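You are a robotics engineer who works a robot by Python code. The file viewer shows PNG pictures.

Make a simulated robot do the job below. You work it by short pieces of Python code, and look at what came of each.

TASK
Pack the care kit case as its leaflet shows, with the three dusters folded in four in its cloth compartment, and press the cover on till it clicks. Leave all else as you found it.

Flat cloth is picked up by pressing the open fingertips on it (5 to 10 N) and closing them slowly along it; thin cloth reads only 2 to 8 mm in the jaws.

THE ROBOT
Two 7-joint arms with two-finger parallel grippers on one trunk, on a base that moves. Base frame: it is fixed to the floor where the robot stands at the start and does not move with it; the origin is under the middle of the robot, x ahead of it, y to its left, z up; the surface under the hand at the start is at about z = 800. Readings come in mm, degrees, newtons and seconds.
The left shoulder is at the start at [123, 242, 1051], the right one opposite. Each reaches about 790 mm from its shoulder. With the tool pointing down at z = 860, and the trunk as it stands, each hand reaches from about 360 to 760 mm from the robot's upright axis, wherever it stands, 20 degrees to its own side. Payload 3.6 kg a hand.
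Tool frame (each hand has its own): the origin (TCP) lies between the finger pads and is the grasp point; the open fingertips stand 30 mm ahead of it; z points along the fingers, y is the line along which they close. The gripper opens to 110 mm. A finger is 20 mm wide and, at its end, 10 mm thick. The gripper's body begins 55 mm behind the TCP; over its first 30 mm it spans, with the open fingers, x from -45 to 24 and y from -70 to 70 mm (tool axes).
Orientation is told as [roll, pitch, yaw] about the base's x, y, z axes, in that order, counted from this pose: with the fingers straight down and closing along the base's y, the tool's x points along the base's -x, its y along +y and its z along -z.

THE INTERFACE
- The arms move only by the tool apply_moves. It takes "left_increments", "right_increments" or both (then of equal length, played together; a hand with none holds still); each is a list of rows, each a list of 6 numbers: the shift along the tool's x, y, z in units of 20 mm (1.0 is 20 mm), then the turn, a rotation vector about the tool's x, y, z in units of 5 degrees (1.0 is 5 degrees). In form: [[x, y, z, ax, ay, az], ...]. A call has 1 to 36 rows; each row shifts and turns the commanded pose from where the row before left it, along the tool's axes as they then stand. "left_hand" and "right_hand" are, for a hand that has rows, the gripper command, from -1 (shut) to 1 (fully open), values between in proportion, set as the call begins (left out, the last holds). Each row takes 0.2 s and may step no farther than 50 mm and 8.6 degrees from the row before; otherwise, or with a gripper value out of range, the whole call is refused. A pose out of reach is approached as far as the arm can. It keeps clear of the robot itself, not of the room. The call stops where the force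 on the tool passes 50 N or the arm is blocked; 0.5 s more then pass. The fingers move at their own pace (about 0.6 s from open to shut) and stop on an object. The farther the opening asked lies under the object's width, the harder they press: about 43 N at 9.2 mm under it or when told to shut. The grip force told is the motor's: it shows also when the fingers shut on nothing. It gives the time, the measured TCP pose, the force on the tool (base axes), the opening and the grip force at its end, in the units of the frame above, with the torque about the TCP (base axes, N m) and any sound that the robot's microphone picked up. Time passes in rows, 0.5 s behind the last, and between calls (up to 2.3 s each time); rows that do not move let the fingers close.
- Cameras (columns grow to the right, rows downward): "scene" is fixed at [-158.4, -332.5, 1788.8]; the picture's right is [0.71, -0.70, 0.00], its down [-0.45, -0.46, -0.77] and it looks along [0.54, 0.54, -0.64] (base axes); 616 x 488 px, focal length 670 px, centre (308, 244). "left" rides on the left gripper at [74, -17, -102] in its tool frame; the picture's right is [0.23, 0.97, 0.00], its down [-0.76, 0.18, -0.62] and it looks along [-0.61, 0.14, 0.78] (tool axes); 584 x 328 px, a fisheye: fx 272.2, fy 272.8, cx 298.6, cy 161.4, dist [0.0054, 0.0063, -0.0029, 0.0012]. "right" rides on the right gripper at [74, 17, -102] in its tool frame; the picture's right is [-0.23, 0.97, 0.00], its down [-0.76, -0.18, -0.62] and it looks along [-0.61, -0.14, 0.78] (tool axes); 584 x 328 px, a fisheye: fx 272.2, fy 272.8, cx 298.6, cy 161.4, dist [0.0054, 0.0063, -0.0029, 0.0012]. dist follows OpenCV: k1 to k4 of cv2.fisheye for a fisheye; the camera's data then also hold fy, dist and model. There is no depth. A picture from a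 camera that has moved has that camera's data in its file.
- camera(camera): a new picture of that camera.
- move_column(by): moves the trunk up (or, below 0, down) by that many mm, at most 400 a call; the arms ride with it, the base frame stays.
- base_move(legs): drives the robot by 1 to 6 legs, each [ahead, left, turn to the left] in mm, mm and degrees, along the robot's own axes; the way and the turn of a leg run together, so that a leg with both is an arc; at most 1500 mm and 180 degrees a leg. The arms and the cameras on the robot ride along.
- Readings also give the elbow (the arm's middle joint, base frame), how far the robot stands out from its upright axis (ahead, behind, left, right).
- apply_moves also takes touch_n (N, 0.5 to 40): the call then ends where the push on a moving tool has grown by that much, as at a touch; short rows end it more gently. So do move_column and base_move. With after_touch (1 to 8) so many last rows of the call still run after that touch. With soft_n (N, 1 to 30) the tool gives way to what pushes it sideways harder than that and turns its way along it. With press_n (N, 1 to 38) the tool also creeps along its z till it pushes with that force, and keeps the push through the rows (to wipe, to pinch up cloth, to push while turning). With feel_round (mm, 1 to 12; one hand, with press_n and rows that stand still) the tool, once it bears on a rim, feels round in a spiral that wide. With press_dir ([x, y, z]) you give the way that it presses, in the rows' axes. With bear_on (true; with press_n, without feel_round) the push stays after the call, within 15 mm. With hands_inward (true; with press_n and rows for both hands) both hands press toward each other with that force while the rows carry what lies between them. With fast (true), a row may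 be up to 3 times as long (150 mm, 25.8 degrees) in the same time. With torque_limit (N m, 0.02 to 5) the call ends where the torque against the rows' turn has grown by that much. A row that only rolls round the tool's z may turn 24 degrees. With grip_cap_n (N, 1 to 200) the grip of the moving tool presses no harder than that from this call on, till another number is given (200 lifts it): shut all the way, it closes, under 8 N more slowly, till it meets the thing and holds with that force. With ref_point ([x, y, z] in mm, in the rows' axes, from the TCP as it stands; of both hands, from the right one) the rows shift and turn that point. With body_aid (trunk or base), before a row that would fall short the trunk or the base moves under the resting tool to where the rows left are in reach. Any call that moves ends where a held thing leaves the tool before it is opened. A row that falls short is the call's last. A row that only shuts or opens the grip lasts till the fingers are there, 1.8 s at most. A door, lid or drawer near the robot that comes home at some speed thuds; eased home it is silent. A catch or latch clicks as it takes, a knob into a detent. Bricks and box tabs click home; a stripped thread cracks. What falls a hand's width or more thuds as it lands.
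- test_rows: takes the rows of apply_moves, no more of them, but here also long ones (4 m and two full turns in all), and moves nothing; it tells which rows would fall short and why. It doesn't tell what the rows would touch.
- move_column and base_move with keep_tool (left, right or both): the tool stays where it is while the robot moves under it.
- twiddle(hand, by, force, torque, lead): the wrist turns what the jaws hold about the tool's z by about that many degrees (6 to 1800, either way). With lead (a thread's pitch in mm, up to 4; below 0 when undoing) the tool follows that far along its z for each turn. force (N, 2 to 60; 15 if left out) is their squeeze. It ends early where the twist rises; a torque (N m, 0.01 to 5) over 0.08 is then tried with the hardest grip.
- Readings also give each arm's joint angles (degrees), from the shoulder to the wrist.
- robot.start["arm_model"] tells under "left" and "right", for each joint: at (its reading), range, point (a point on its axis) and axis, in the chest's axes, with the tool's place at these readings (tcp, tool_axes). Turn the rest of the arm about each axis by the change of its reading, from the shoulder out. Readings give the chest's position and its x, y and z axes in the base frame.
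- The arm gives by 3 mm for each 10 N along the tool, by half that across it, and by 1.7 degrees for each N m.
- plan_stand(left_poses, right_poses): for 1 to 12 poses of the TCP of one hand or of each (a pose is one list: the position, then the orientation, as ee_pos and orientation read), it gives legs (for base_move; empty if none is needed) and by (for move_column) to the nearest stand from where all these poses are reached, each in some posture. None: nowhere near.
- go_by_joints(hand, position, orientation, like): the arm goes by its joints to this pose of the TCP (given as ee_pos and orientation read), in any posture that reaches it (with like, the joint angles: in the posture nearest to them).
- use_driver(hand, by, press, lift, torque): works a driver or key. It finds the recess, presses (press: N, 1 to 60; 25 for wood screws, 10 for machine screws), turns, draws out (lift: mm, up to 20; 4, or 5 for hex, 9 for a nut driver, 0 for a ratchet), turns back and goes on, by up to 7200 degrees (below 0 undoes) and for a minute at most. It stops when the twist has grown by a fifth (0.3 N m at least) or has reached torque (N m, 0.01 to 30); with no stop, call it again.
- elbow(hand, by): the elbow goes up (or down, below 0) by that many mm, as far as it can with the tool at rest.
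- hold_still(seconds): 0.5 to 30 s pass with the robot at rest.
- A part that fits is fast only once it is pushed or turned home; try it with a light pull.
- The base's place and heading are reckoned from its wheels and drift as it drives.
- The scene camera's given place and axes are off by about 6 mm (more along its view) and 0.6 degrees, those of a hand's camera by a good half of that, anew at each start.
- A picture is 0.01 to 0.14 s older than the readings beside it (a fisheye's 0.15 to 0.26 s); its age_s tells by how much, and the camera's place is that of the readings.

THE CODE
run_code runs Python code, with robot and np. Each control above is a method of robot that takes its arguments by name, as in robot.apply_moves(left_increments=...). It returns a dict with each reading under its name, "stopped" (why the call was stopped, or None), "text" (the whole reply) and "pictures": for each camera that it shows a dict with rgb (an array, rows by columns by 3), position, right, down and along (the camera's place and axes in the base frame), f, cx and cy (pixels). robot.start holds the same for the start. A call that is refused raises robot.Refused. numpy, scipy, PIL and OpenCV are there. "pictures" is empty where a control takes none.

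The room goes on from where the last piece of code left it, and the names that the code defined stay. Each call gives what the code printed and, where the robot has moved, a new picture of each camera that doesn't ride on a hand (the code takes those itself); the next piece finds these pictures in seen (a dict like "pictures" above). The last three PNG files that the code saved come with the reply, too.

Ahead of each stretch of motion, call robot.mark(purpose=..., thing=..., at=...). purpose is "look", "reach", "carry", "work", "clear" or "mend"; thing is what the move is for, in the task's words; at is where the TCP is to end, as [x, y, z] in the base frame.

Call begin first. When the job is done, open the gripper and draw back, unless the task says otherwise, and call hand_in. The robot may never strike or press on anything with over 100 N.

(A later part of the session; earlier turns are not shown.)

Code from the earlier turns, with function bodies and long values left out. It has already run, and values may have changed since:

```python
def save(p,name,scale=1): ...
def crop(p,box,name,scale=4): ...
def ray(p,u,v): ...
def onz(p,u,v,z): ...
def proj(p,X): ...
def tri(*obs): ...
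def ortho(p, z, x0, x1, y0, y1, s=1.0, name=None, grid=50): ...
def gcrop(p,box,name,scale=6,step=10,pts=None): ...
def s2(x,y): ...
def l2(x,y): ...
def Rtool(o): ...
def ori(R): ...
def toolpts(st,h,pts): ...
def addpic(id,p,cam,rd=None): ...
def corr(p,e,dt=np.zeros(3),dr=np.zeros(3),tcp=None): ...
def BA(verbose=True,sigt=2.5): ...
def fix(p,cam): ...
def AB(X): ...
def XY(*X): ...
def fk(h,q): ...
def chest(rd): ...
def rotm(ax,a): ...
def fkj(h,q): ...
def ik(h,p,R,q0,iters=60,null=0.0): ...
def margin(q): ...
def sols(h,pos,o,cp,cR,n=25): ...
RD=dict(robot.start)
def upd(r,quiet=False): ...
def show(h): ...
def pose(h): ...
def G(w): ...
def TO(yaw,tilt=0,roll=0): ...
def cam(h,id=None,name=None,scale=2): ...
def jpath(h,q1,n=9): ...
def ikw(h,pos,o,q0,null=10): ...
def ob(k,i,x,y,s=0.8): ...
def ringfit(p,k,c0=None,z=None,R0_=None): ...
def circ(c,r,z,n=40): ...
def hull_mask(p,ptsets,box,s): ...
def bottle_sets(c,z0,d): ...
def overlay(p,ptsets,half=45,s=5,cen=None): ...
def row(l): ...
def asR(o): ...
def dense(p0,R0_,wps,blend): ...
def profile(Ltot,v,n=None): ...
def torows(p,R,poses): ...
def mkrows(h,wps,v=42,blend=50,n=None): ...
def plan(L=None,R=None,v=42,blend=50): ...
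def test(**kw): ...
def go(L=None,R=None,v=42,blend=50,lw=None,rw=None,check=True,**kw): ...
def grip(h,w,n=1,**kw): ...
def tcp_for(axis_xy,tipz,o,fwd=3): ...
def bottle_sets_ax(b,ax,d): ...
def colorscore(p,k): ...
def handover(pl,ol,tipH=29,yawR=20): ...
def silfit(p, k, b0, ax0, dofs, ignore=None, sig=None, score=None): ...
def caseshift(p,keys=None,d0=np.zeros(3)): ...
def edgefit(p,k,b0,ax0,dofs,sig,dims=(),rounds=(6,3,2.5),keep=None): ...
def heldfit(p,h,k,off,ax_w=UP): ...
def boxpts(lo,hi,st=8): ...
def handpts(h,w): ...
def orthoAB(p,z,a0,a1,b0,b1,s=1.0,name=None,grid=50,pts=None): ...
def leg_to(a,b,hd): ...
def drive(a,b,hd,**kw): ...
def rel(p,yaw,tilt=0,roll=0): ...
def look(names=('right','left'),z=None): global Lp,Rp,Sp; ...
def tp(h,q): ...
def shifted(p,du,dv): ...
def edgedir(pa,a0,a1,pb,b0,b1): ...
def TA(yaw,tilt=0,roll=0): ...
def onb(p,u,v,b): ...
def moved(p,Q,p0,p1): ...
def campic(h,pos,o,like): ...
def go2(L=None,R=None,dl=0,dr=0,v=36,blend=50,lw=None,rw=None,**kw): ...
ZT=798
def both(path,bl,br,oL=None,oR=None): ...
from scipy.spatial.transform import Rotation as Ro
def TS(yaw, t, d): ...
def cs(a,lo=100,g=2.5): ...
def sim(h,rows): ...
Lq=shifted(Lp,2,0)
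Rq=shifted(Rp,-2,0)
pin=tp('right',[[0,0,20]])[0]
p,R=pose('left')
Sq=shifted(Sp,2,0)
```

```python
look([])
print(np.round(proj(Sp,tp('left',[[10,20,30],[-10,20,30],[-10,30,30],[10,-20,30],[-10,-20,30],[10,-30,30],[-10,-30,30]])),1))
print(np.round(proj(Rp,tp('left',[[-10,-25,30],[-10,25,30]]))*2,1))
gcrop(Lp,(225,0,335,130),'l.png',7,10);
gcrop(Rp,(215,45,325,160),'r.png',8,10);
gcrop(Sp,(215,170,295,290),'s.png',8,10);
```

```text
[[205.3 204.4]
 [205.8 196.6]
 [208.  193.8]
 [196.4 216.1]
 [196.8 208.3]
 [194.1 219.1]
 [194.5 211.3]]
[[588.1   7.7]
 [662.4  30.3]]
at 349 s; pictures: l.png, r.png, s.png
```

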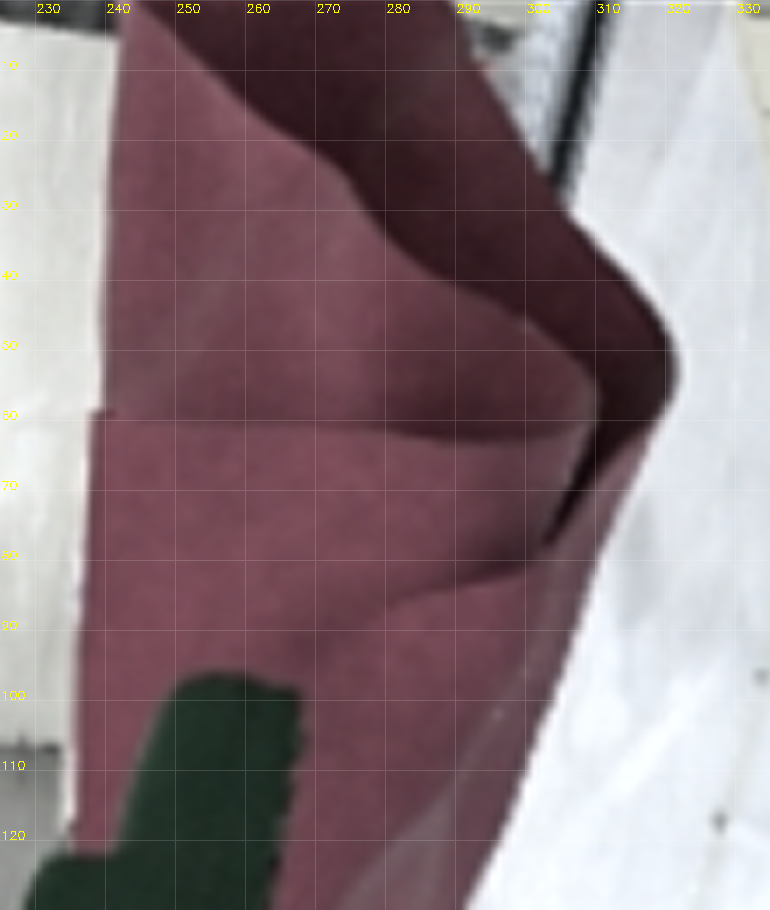

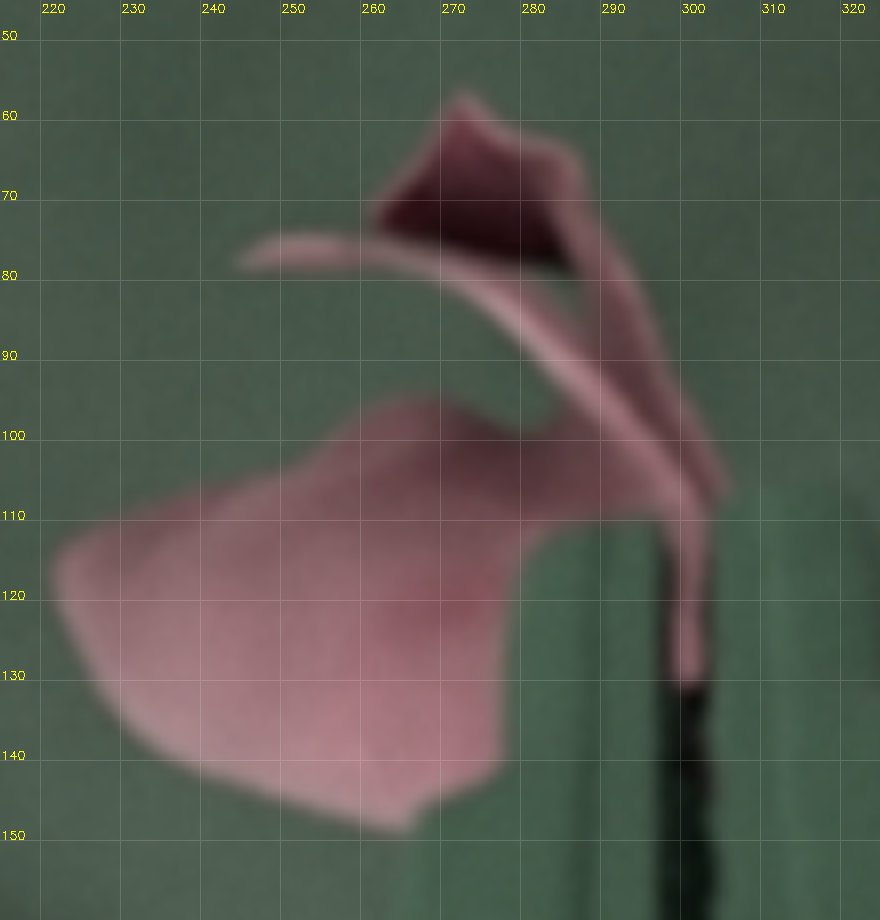

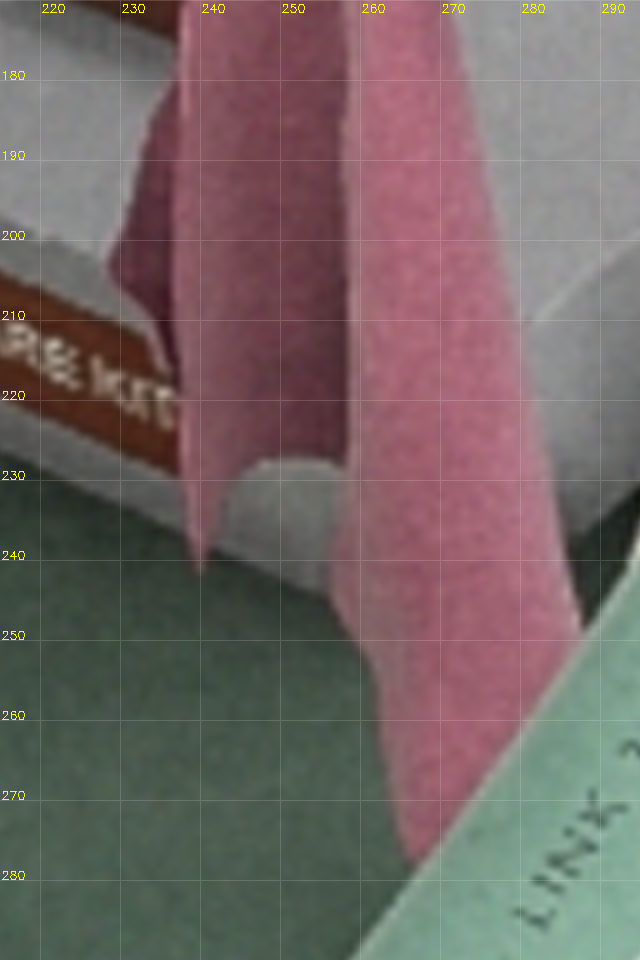

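```python
Sq=shifted(Sp,3,1); Lq=shifted(Lp,2,0); Rq=shifted(Rp,-7,4)
pin=tp('right',[[0,0,20]])[0]; p,R=pose('left'); print(AB(pin))
for n,obs in [('B',[(Sq,240,242),(Lq,238,59),(Rq,244,78)]),('B sl',[(Sq,240,242),(Lq,238,59)]),('Bfold',[(Sq,250,227),(Lq,308,60)]),('Abulge',[(Sq,228.5,203),(Rq,273,57)]),('low',[(Sq,267,279),(Rq,222,117)])]:
    X,e=tri(*obs); print(n,AB(X),np.round(e,1),'d',round(np.linalg.norm(X-pin)),'tool',np.round((X-p)@R),'R',np.round(proj(Rq,X)),'L',np.round(proj(Lq,X)),'S',np.round(proj(Sq,X)))
for uv in [(244,78),(252,75),(262,76),(275,80),(262,72)]:
    print(uv,[AB(onz(Rq,*uv,z))[:2].round(0).tolist() for z in (1000,1020,1050)])
```

```text
[ 535.1  340.5 1231.8]
B [ 505.8  365.4 1002.4] [2.6 1.8 1.9] d 233 tool [ -3. -57. 131.] R [243.  77.] L [238.  57.] S [240. 241.]
B sl [ 504.5  364.8 1002.9] [2. 2.] d 232 tool [ -3. -58. 131.] R [242.  77.] L [237.  57.] S [240. 241.]
Bfold [560.7 387.1 991.6] [1.5 1.5] d 246 tool [  9.   2. 127.] R [285.  82.] L [307.  58.] S [250. 226.]
Abulge [ 520.6  397.8 1067.1] [1. 1.] d 175 tool [-62. -33.  93.] R [273.  56.] L [248. 140.] S [229. 203.]
low [505.4 302.7 939. ] [3.8 3.8] d 297 tool [ 49. -74. 201.] R [221. 115.] L [244.  -8.] S [269. 279.]
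(244, 78) [[508.0, 366.0], [507.0, 365.0], [506.0, 363.0]]
(252, 75) [[515.0, 374.0], [514.0, 372.0], [512.0, 370.0]]
(262, 76) [[528.0, 379.0], [526.0, 377.0], [523.0, 375.0]]
(275, 80) [[546.0, 383.0], [543.0, 381.0], [538.0, 378.0]]
(262, 72) [[525.0, 384.0], [523.0, 382.0], [520.0, 379.0]]
at 349 s; pictures: none, as the robot has not moved
```

```python
for pos,o in [((595,335,1250),TS(-73,25,60)),((595,335,1250),TS(-65,25,60)),((580,335,1250),TS(-60,22,45)),((560,335,1250),TS(-45,12,0)),((540,335,1240),TS(-30,12,-45))]:
    print(pos,np.round(o)); test(R=[(XY(*pos),o)])
for yaw in (-35,-20,-10):
    print(yaw); d=np.array([np.cos(np.radians(yaw)),np.sin(np.radians(yaw))])
    test(L=[(XY(580-90*d[0],378-90*d[1],1022),TA(yaw,80)),(XY(580-8*d[0],378-8*d[1],1010),TA(yaw,80))])
```

```text
(595, 335, 1250) [ 19.  17. -60.]
7 rows: every row is in reach
(595, 335, 1250) [ 21.  14. -52.]
5 rows: every row is in reach
(580, 335, 1250) [ 21.   6. -49.]
5 rows: every row is in reach
(560, 335, 1250) [  9.  -8. -35.]
6 rows: every row is in reach
(540, 335, 1240) [ -3. -12. -19.]
8 rows: every row is in reach
-35
10 rows: every row is in reach
-20
12 rows: every row is in reach
-10
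13 rows: every row is in reach
at 349 s; pictures: scene
```

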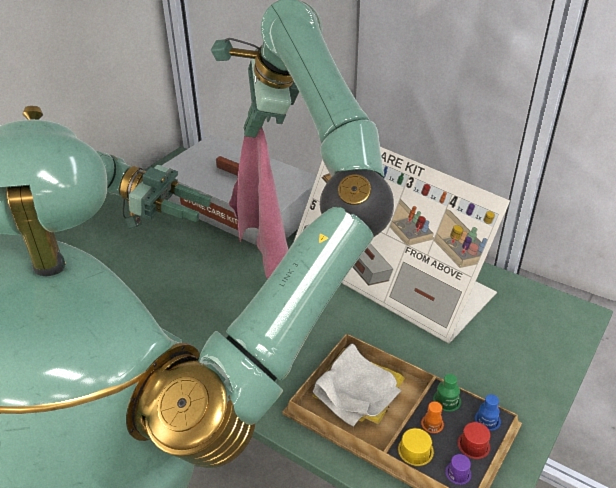

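```python
robot.mark(purpose='reach',thing='pink duster',at=[float(x) for x in XY(570,378,1010)])
r=go(R=[(XY(595,338,1250),TS(-70,23,52))],L=[(XY(485,455,1026),TA(-42,80)),(XY(482,400,1026),TA(-14,80))],v=32)
upd(robot.hold_still(seconds=0.8))
look(['left','right'])
print(AB(RD['left_elbow']),AB(RD['right_elbow']))
gcrop(Sp,(190,110,330,290),'s.png',6,10);
```

```text
Traceback (most recent call last):
  File "code165", line 2, in <module>
    r=go(R=[(XY(595,338,1250),TS(-70,23,52))],L=[(XY(485,455,1026),TA(-42,80)),(XY(482,400,1026),TA(-14,80))],v=32)
  File "code21", line 51, in go
    if 'every row is in reach' not in t: raise RuntimeError('not moved: '+t)
                                         ^^^^^^^^^^^^^^^^^^^^^^^^^^^^^^^^^^^
RuntimeError: not moved: left hand would fall short: row 10, 11 (row 10: joint 4 at its end (1 is at the shoulder); short by 11.0 mm and 6.0 degrees; another posture of the arm reaches the last pose; with body_aid the robot looks for a place from which the rows are in reach)
at 349 s; pictures: scene
```

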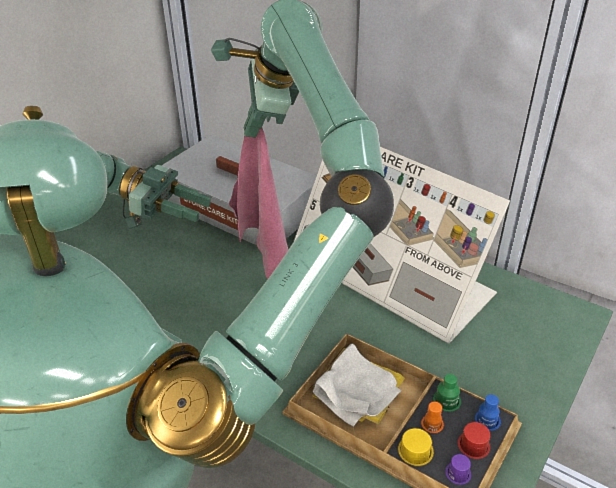

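```python
r=go2(R=[(XY(610,338,1250),TS(-70,23,52))],L=[(XY(505,455,1026),TA(-44,79)),(XY(503,402,1028),TA(-18,78))],dl=1,v=32)
upd(robot.hold_still(seconds=0.8))
look(['left','right'])
print(AB(RD['left_elbow']),AB(RD['right_elbow']))
gcrop(Sp,(190,110,330,290),'s.png',6,10);
```

```text
t 351.8 stopped: None
  | left joints allow a turn about the tool's z of: [340.0, -30.0]
  | right joints allow a turn about the tool's z of: [30.0, -350.0]
left pos [422.9, 485.5, 1028.1] ori [-1.8, -78.0, -5.8] F [1.6, -1.0, -2.3] w 39.6 gf 0.1 
   q [20.9, 8.6, -29.8, 140.1, 15.6, -82.6, 41.7] elb [76.0, 615.0, 853.1]
right pos [540.0, 441.2, 1250.5] ori [20.1, 12.0, -57.7] F [0.3, -0.2, -0.3] w 1.8 gf 43.0 
   q [129.8, 1.4, -88.0, 46.4, 145.8, -107.3, 153.8] elb [347.1, 161.0, 1309.0]
t 352.9 stopped: None
[184.9 592.3 853.2] [ 370.3   96.3 1309. ]
at 353 s; pictures: scene, left.png, right.png, s.png
```

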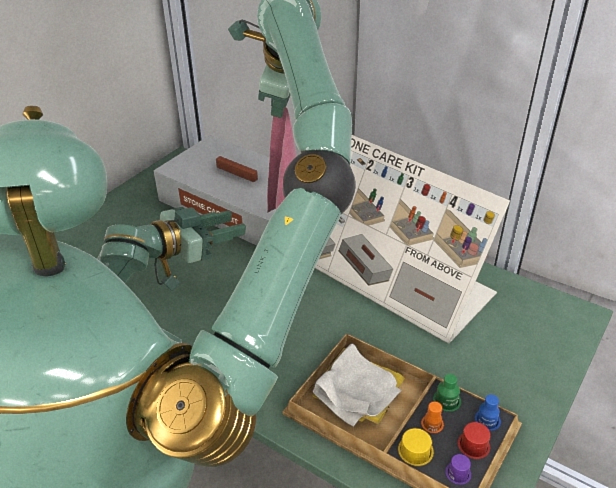

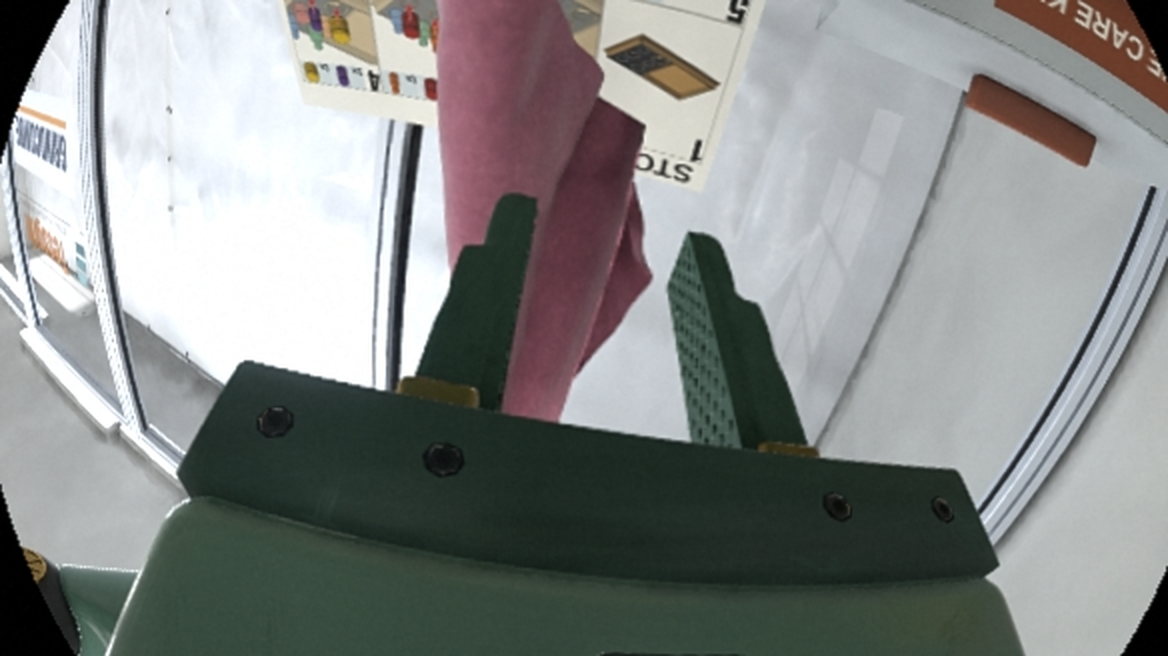

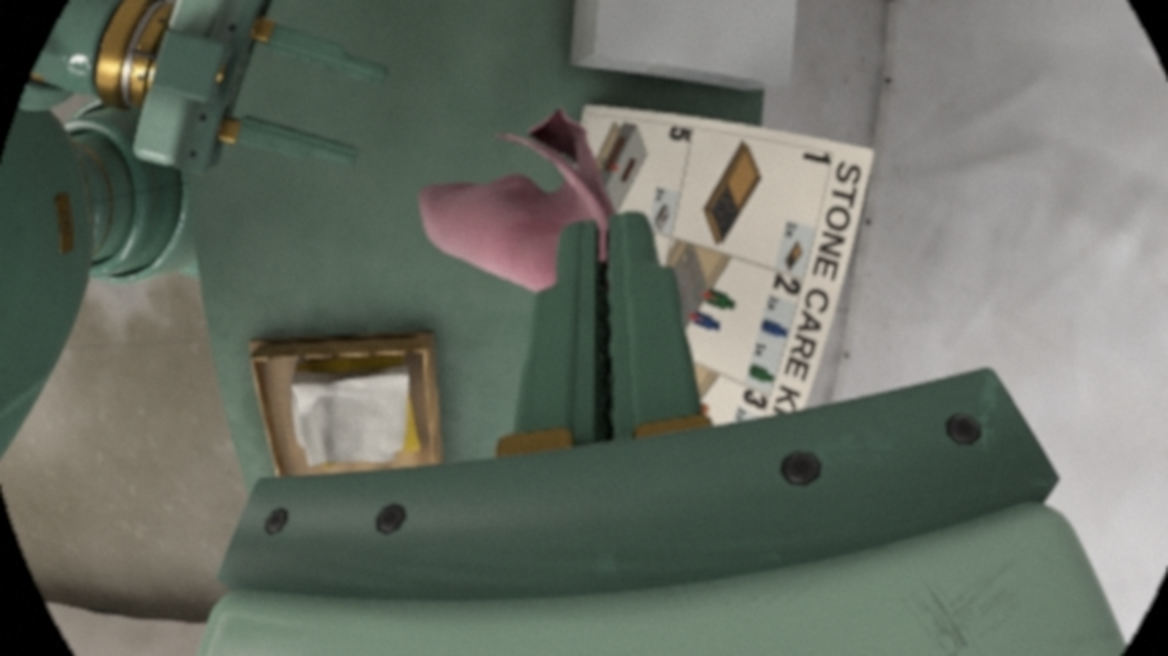

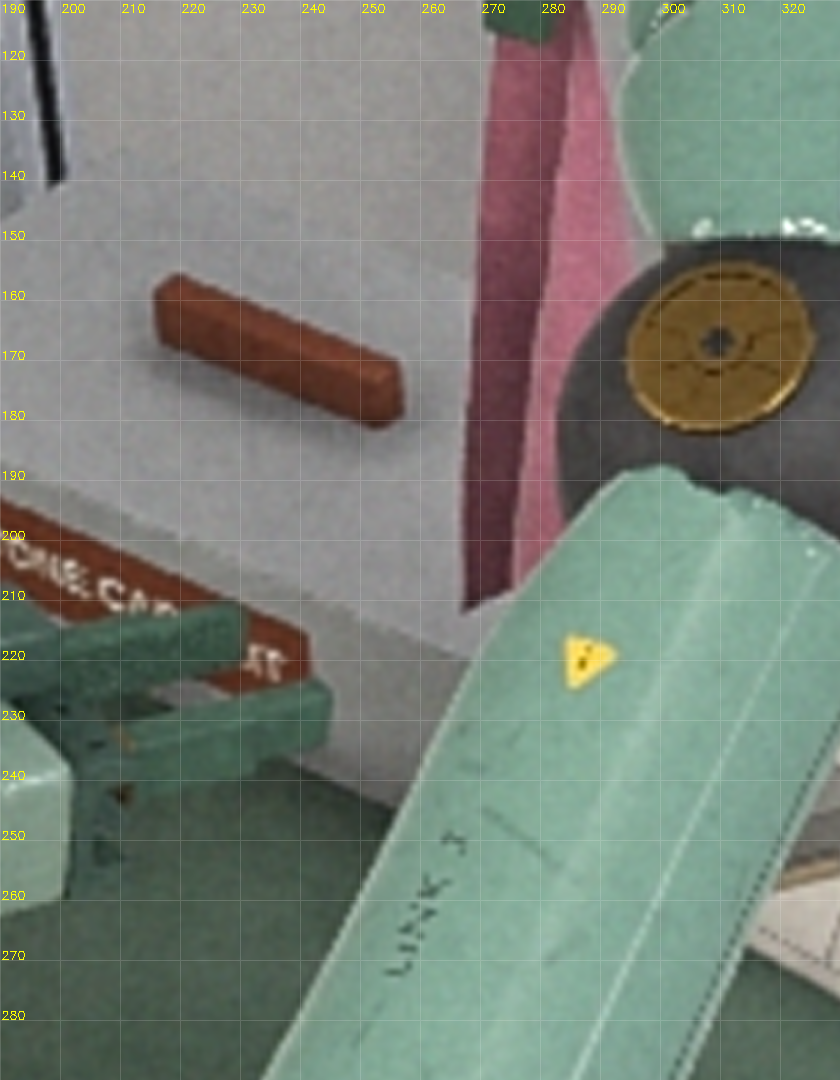

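```python
look([])
print(np.round(proj(Sp,tp('left',[[10,20,30],[-10,20,30],[-10,30,30],[10,-20,30],[-10,-20,30],[10,-30,30],[-10,-30,30]])),1))
print(np.round(proj(Rp,tp('left',[[-10,-25,30],[-10,25,30]]))*2,1))
Sq=shifted(Sp,3,1); Lq=shifted(Lp,2,0); Rq=shifted(Rp,-4,2)
pin=tp('right',[[0,0,20]])[0]; p,R=pose('left'); print(AB(pin))
for n,obs in [('B',[(Sq,267,212.5),(Lq,322,63),(Rq,249,68)]),('B sl',[(Sq,267,212.5),(Lq,322,63)])]:
    X,e=tri(*obs); print(n,AB(X),np.round(e,1),'d',round(np.linalg.norm(X-pin)),'tool',np.round((X-p)@R),'R',np.round(proj(Rq,X)),'L',np.round(proj(Lq,X)),'S',np.round(proj(Sq,X)))
gcrop(Lp,(260,20,360,160),'l.png',7,10);
gcrop(Rp,(160,20,325,160),'r.png',6,10);
gcrop(Sp,(205,185,295,250),'s.png',9,10);
```

```text
[[227.5 219.2]
 [228.4 210.1]
 [225.6 207.7]
 [239.  229.2]
 [240.  220.1]
 [241.9 231.8]
 [242.9 222.6]]
[[359.6 141.3]
 [388.   59.4]]
[ 615.2  343.6 1232.2]
B [613.3 378.7 994.4] [5.7 1.7 6.3] d 240 tool [  9.  12. 117.] R [247.  64.] L [321.  64.] S [270. 213.]
B sl [609.7 381.7 994.2] [2.1 2.1] d 241 tool [ 11.  14. 112.] R [244.  61.] L [323.  65.] S [268. 213.]
at 353 s; pictures: l.png, r.png, s.png
```

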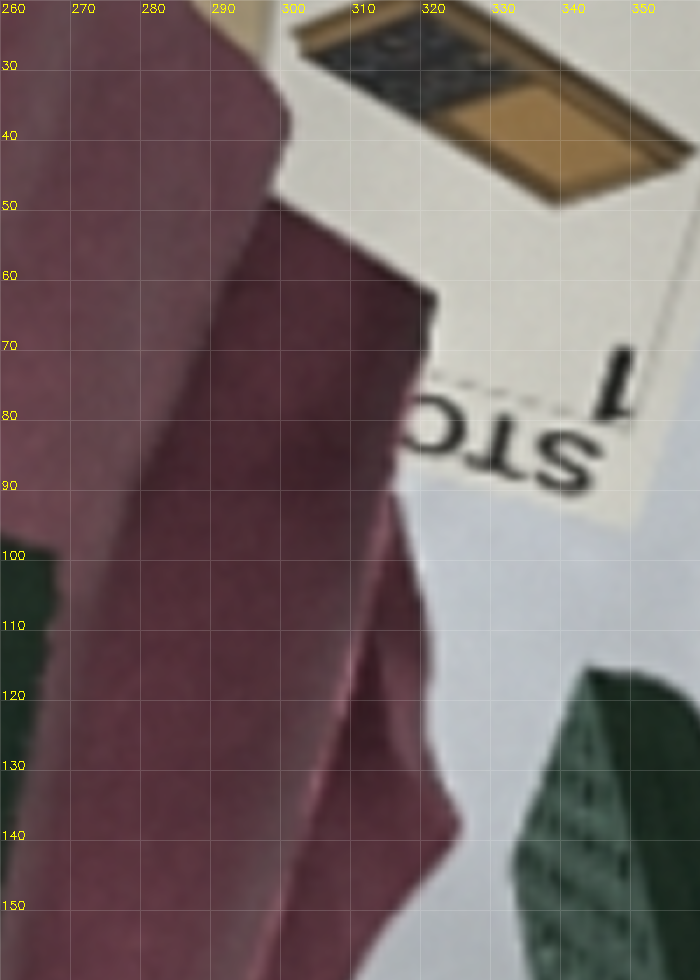

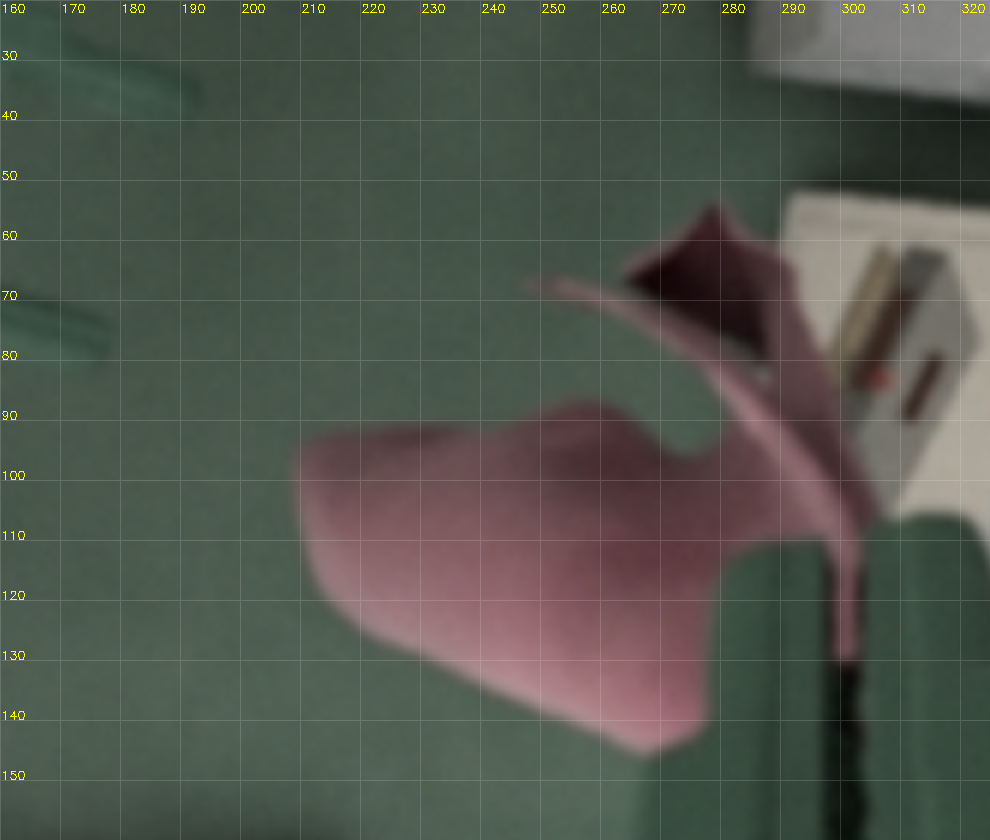

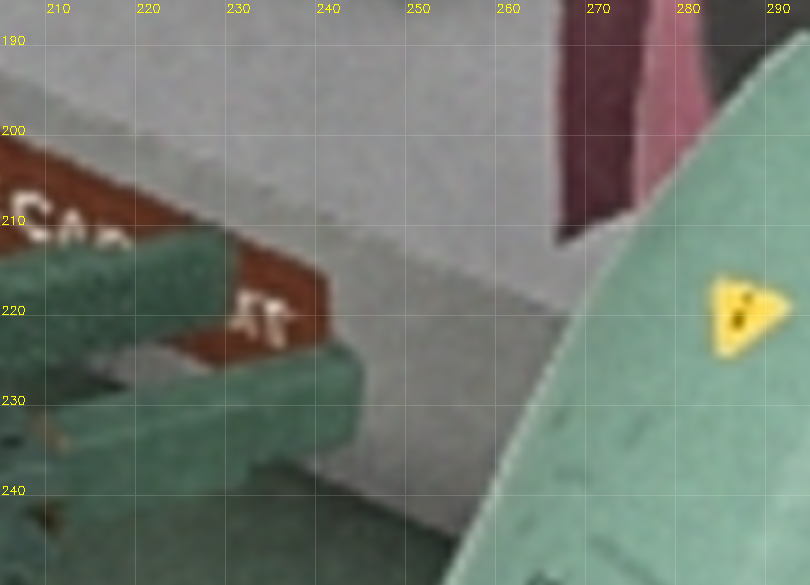

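```python
p,R=pose('left'); o=ori(R)
q0=RD['left_joint angles']
for d in ([2,13,70],[2,13,104]):
    for nul in (0,10):
        q,e,m,el=ikw('left',p+R@np.array(d,float),o,np.array(q0,float),nul); print(d,np.round(q),e,m,AB(el))
print(AB(RD['chest position']))
test(L=[(p+R@np.array([2,13,104.]),o)])
oLs=TA(-90,0)
test(L=[(p+R@np.array([2,13,104.]),o),(XY(520,470,1080),TA(-60,45)),(XY(450,495,1110),oLs)])
```

```text
[2, 13, 70] [ 29.   9. -29. 125.  15. -72.  40.] 0.0 19 [223.6 594.2 866.9]
[2, 13, 70] [ 34.  18. -36. 125.  15. -73.  53.] 0.0 19 [246.2 636.8 886.4]
[2, 13, 104] [ 32.   8. -29. 117.  14. -67.  40.] 0.0 27 [242.9 587.4 875.1]
[2, 13, 104] [ 38.  17. -38. 117.  13. -68.  53.] 0.0 27 [265.8 630.7 896.2]
[  80.9  318.4 1156.5]
4 rows: every row is in reach
19 rows: every row is in reach
at 353 s; pictures: scene
```

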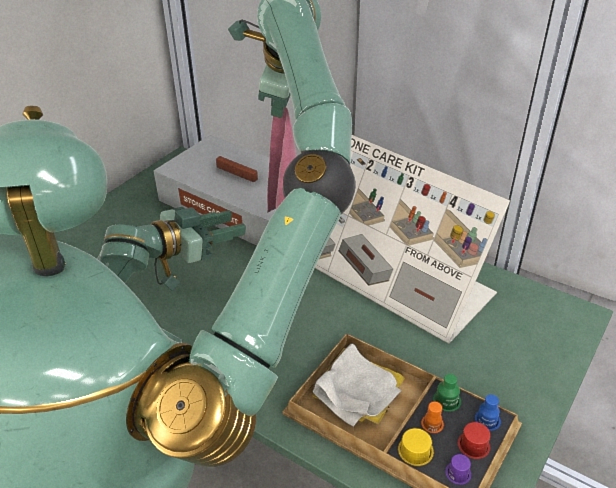

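```python
p,R=pose('left'); o=ori(R)
robot.mark(purpose='reach',thing='pink duster',at=[float(x) for x in p+R@np.array([2,13,103.])])
r=go(L=[(p+R@np.array([2,12,40.]),o),(p+R@np.array([2,13,74.]),o)],v=22,lw=30,blend=20)
look([])
gcrop(Lp,(240,40,380,200),'l.png',6,10);
gcrop(Rp,(190,20,325,160),'r.png',6,10);
gcrop(Sp,(225,175,295,240),'s.png',10,10);
print(np.round(proj(Sp,tp('left',[[10,15,30],[-10,15,30],[-10,25,30],[10,-15,30],[-10,-15,30],[10,-25,30],[-10,-25,30]])),1), AB(RD['left_elbow']))
```

```text
t 354.5 stopped: None
  | left joints allow a turn about the tool's z of: [340.0, -40.0]
left pos [496.3, 488.2, 1010.5] ori [-2.3, -78.0, -5.4] F [1.8, -1.4, -2.5] w 29.7 gf 0.0 
   q [28.6, 8.3, -28.5, 124.2, 15.2, -71.3, 39.4] elb [114.9, 621.1, 867.0]
[[257.2 210.6]
 [258.3 201.8]
 [255.4 199.6]
 [265.8 217.7]
 [267.  208.8]
 [268.7 220.1]
 [269.9 211.2]] [224.1 590.5 867. ]
at 355 s; pictures: scene, l.png, r.png, s.png
```

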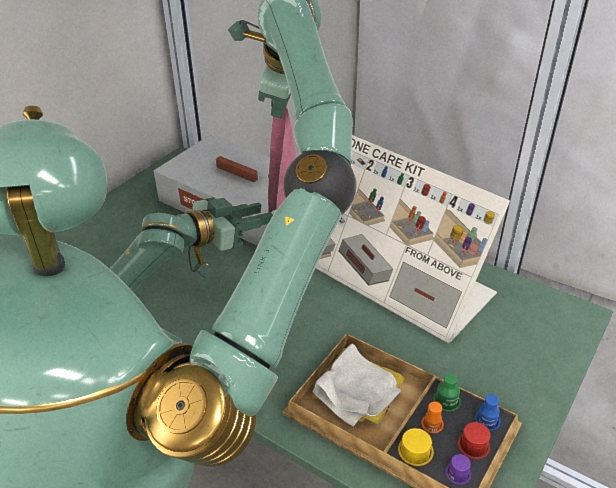

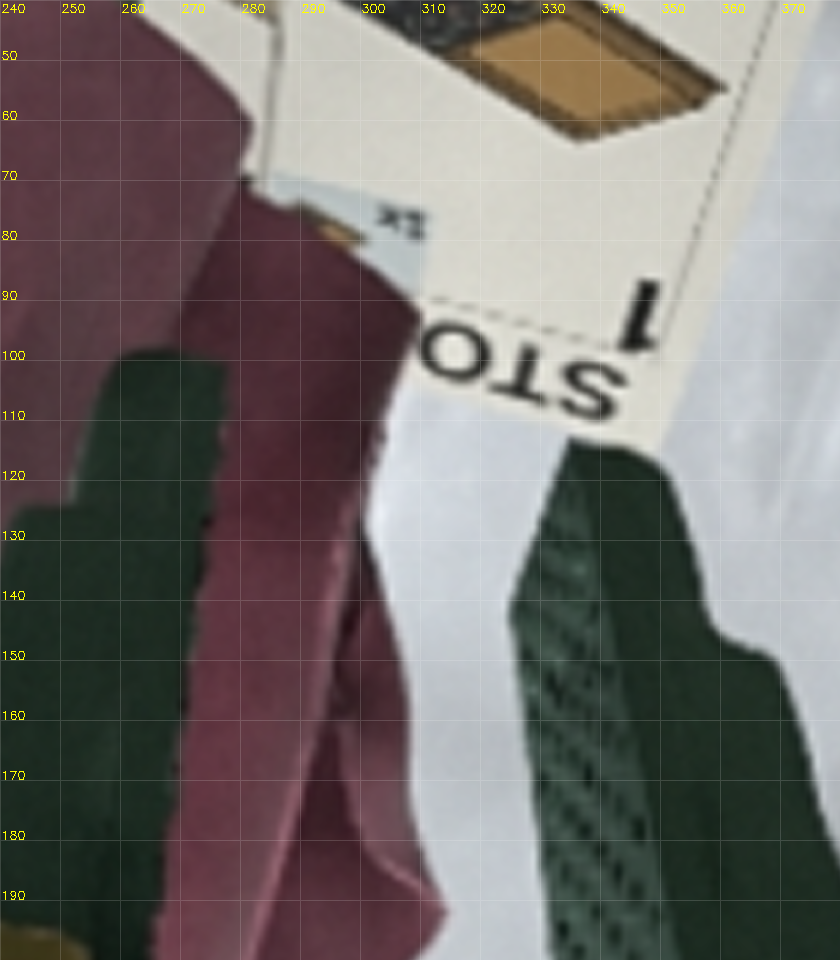

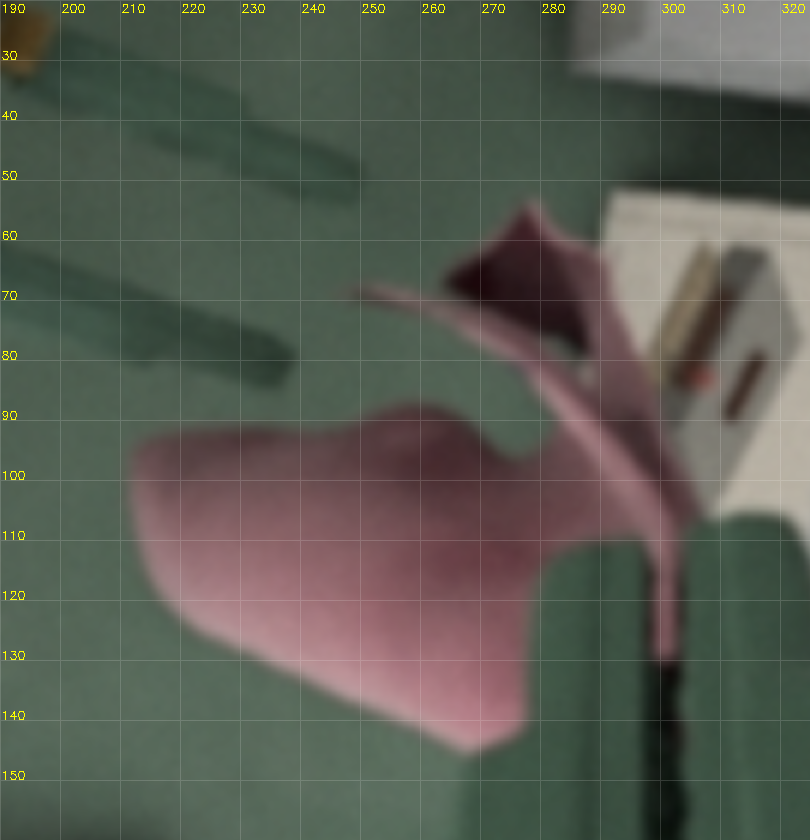

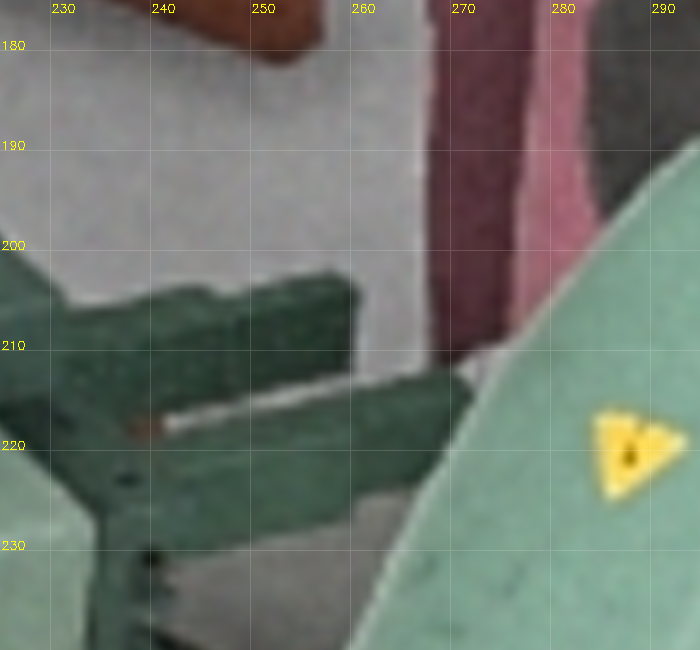

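```python
p,R=pose('left'); o=ori(R)
Sq=shifted(Sp,2.5,2.5); Lq=shifted(Lp,2,0)
X,e=tri((Lq,311,92),(Sq,268,213)); t=(X-p)@R; print(t,e)
print('right cam tips',np.round(proj(Rp,tp('left',[[-10,-20,30],[-10,20,30],[10,-20,30],[10,20,30]])),1),proj(Rp,X))
d=t-np.array([8,0,11.]); d[1]=np.clip(d[1],-4,2); print(d)
if 18<d[2]<36 and abs(d[0])<10:
    r=go(L=[(p+R@d,o)],v=14)
    look([]); gcrop(Rp,(190,20,325,160),'r0.png',5,10);gcrop(Lp,(240,40,380,200),'l0.png',5,10);
    r=grip('left',0,3)
    look([]); gcrop(Lp,(220,20,400,200),'l.png',4,20);
```

```text
[10.8  4.4 45.5] [3.486303166866361, 3.4836467463479432]
right cam tips [[241.4  73.9]
 [252.7  43.9]
 [237.3  72.3]
 [247.9  43.8]] [254.   58.7]
[ 2.8  2.  34.5]
t 355.9 stopped: None
  | left joints allow a turn about the tool's z of: [340.0, -50.0]
left pos [529.5, 486.1, 1000.4] ori [-2.3, -78.1, -5.5] F [1.9, -0.9, -2.1] w 29.7 gf 0.3 
   q [32.7, 8.0, -29.5, 116.3, 13.8, -66.1, 39.5] elb [135.0, 623.0, 875.0]
t 357.1 stopped: None
  | left joints allow a turn about the tool's z of: [340.0, -50.0]
left pos [529.0, 486.3, 1000.1] ori [-0.5, -78.3, -7.3] F [1.8, -1.1, -2.0] w 1.8 gf 43.7 
   q [32.5, 8.2, -29.6, 116.3, 13.4, -65.6, 39.3] elb [134.0, 624.0, 874.1]
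at 357 s; pictures: scene, r0.png, l0.png, l.png
```

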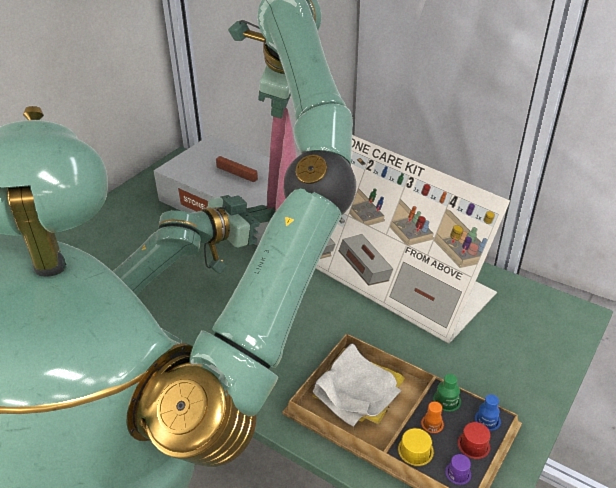

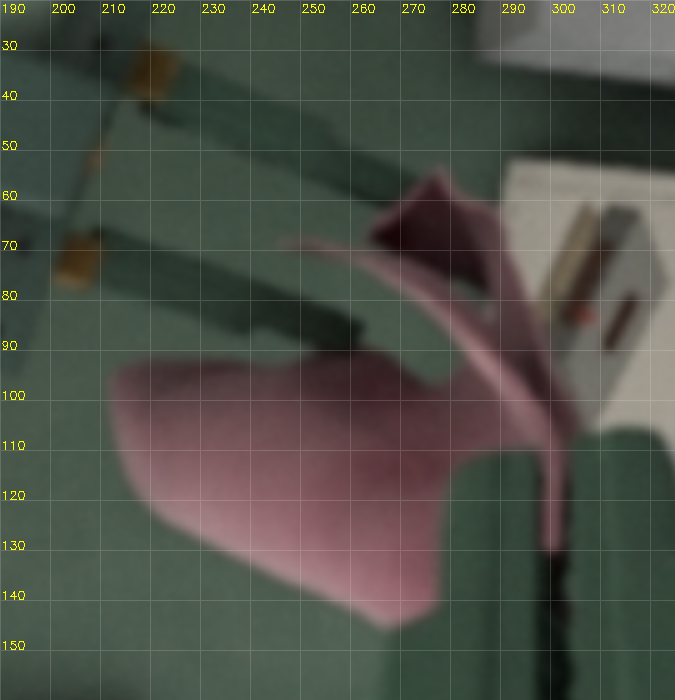

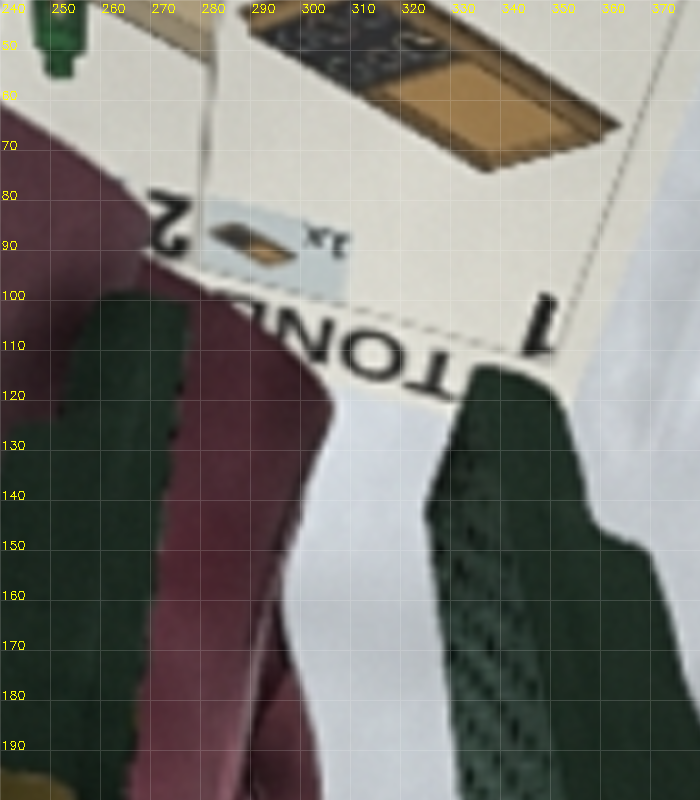

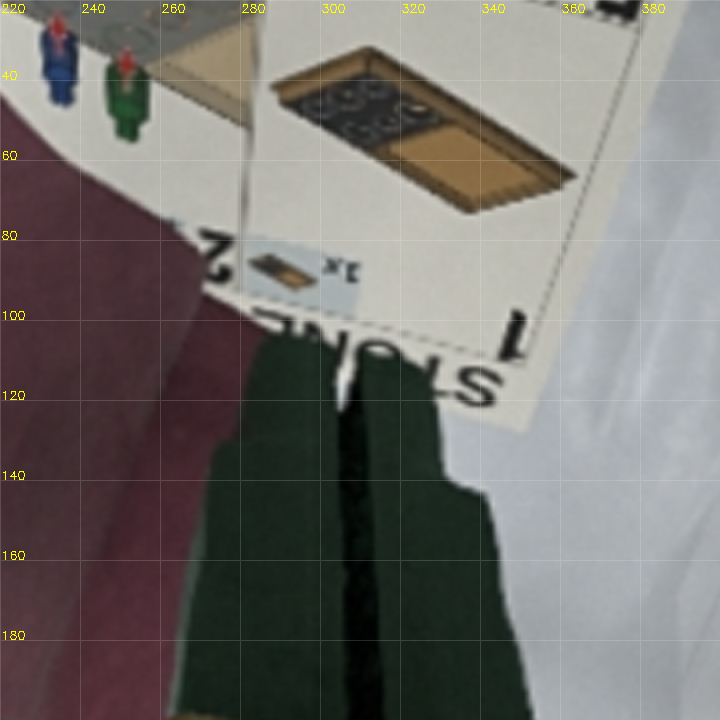

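```python
def simp(h,rows,pt):
    p,R=pose(h); out=[]
    for r_ in rows:
        p=p+R@(np.array(r_[:3])*20); R=R@Ro.from_rotvec(np.radians(np.array(r_[3:])*5)).as_matrix(); out.append(p+R@np.array(pt,float))
    return np.array(out)
print(np.linalg.norm(tp('left',[[-10,0,14]])-tp('right',[[10,0,30]])))
oLs=TA(-90,0); oRs=TS(-85,42,90)
Lw=[(XY(560,455,1060),TA(-52,50)),(XY(480,497,1110),oLs)]
Rw=[(XY(545,290,1180),TS(-78,33,75)),(XY(480,267,1114),oRs)]
a=plan(L=Lw,R=Rw,v=32,blend=60)
A=simp('left',a['left_increments'],[-10,0,14]);B=simp('right',a['right_increments'],[10,0,30])
print(np.round(np.linalg.norm(A-B,axis=1)))
print(robot.test_rows(**a)['text'])
```

```text
218.5222640081547
[215. 207. 196. 187. 179. 173. 168. 165. 164. 163. 162. 163. 164. 166.
 168. 172. 176. 182. 187. 191. 193.]
every row is in reach
at 357 s; pictures: scene
```

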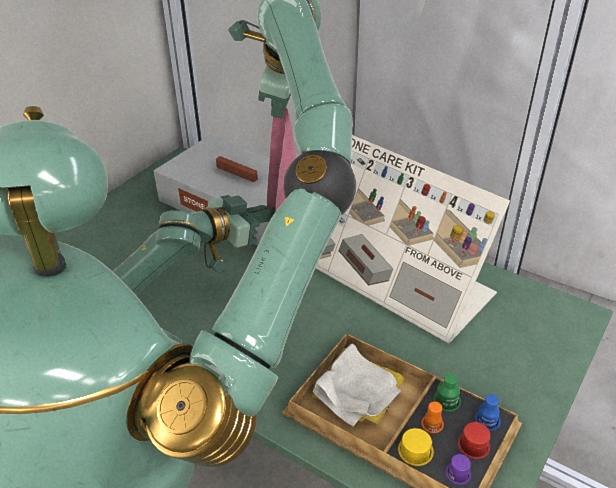

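```python
Lw=[(XY(560,460,1065),TA(-52,50)),(XY(480,505,1115),oLs)]
Rw=[(XY(545,285,1180),TS(-78,33,75)),(XY(480,259,1119),oRs)]
robot.mark(purpose='work',thing='pink duster',at=[float(x) for x in XY(480,505,1115)])
r=go(L=Lw,R=Rw,v=32,blend=60)
look(['left','right'])
print(AB(RD['left_elbow']),AB(RD['right_elbow']))
gcrop(Sp,(140,150,340,370),'s.png',4,20);
```

```text
t 361.8 stopped: None
  | left joints allow a turn about the tool's z of: [210.0, -190.0]
  | right joints allow a turn about the tool's z of: [30.0, -360.0]
left pos [383.2, 582.1, 1115.6] ori [-0.4, -0.1, -79.3] F [1.1, -3.3, -0.6] w 1.8 gf 43.6 
   q [112.7, 41.5, -77.5, 104.7, 157.1, -137.1, 29.2] elb [209.0, 793.8, 1212.8]
right pos [425.4, 341.7, 1119.8] ori [4.3, 41.7, -73.0] F [0.0, 3.1, -0.4] w 1.8 gf 43.4 
   q [111.8, 42.7, -84.4, 108.1, 140.3, -72.7, 168.8] elb [356.0, -52.1, 1204.9]
[ 347.6  743.6 1212.8] [ 340.9 -114.9 1204.9]
at 363 s; pictures: scene, left.png, right.png, s.png
```

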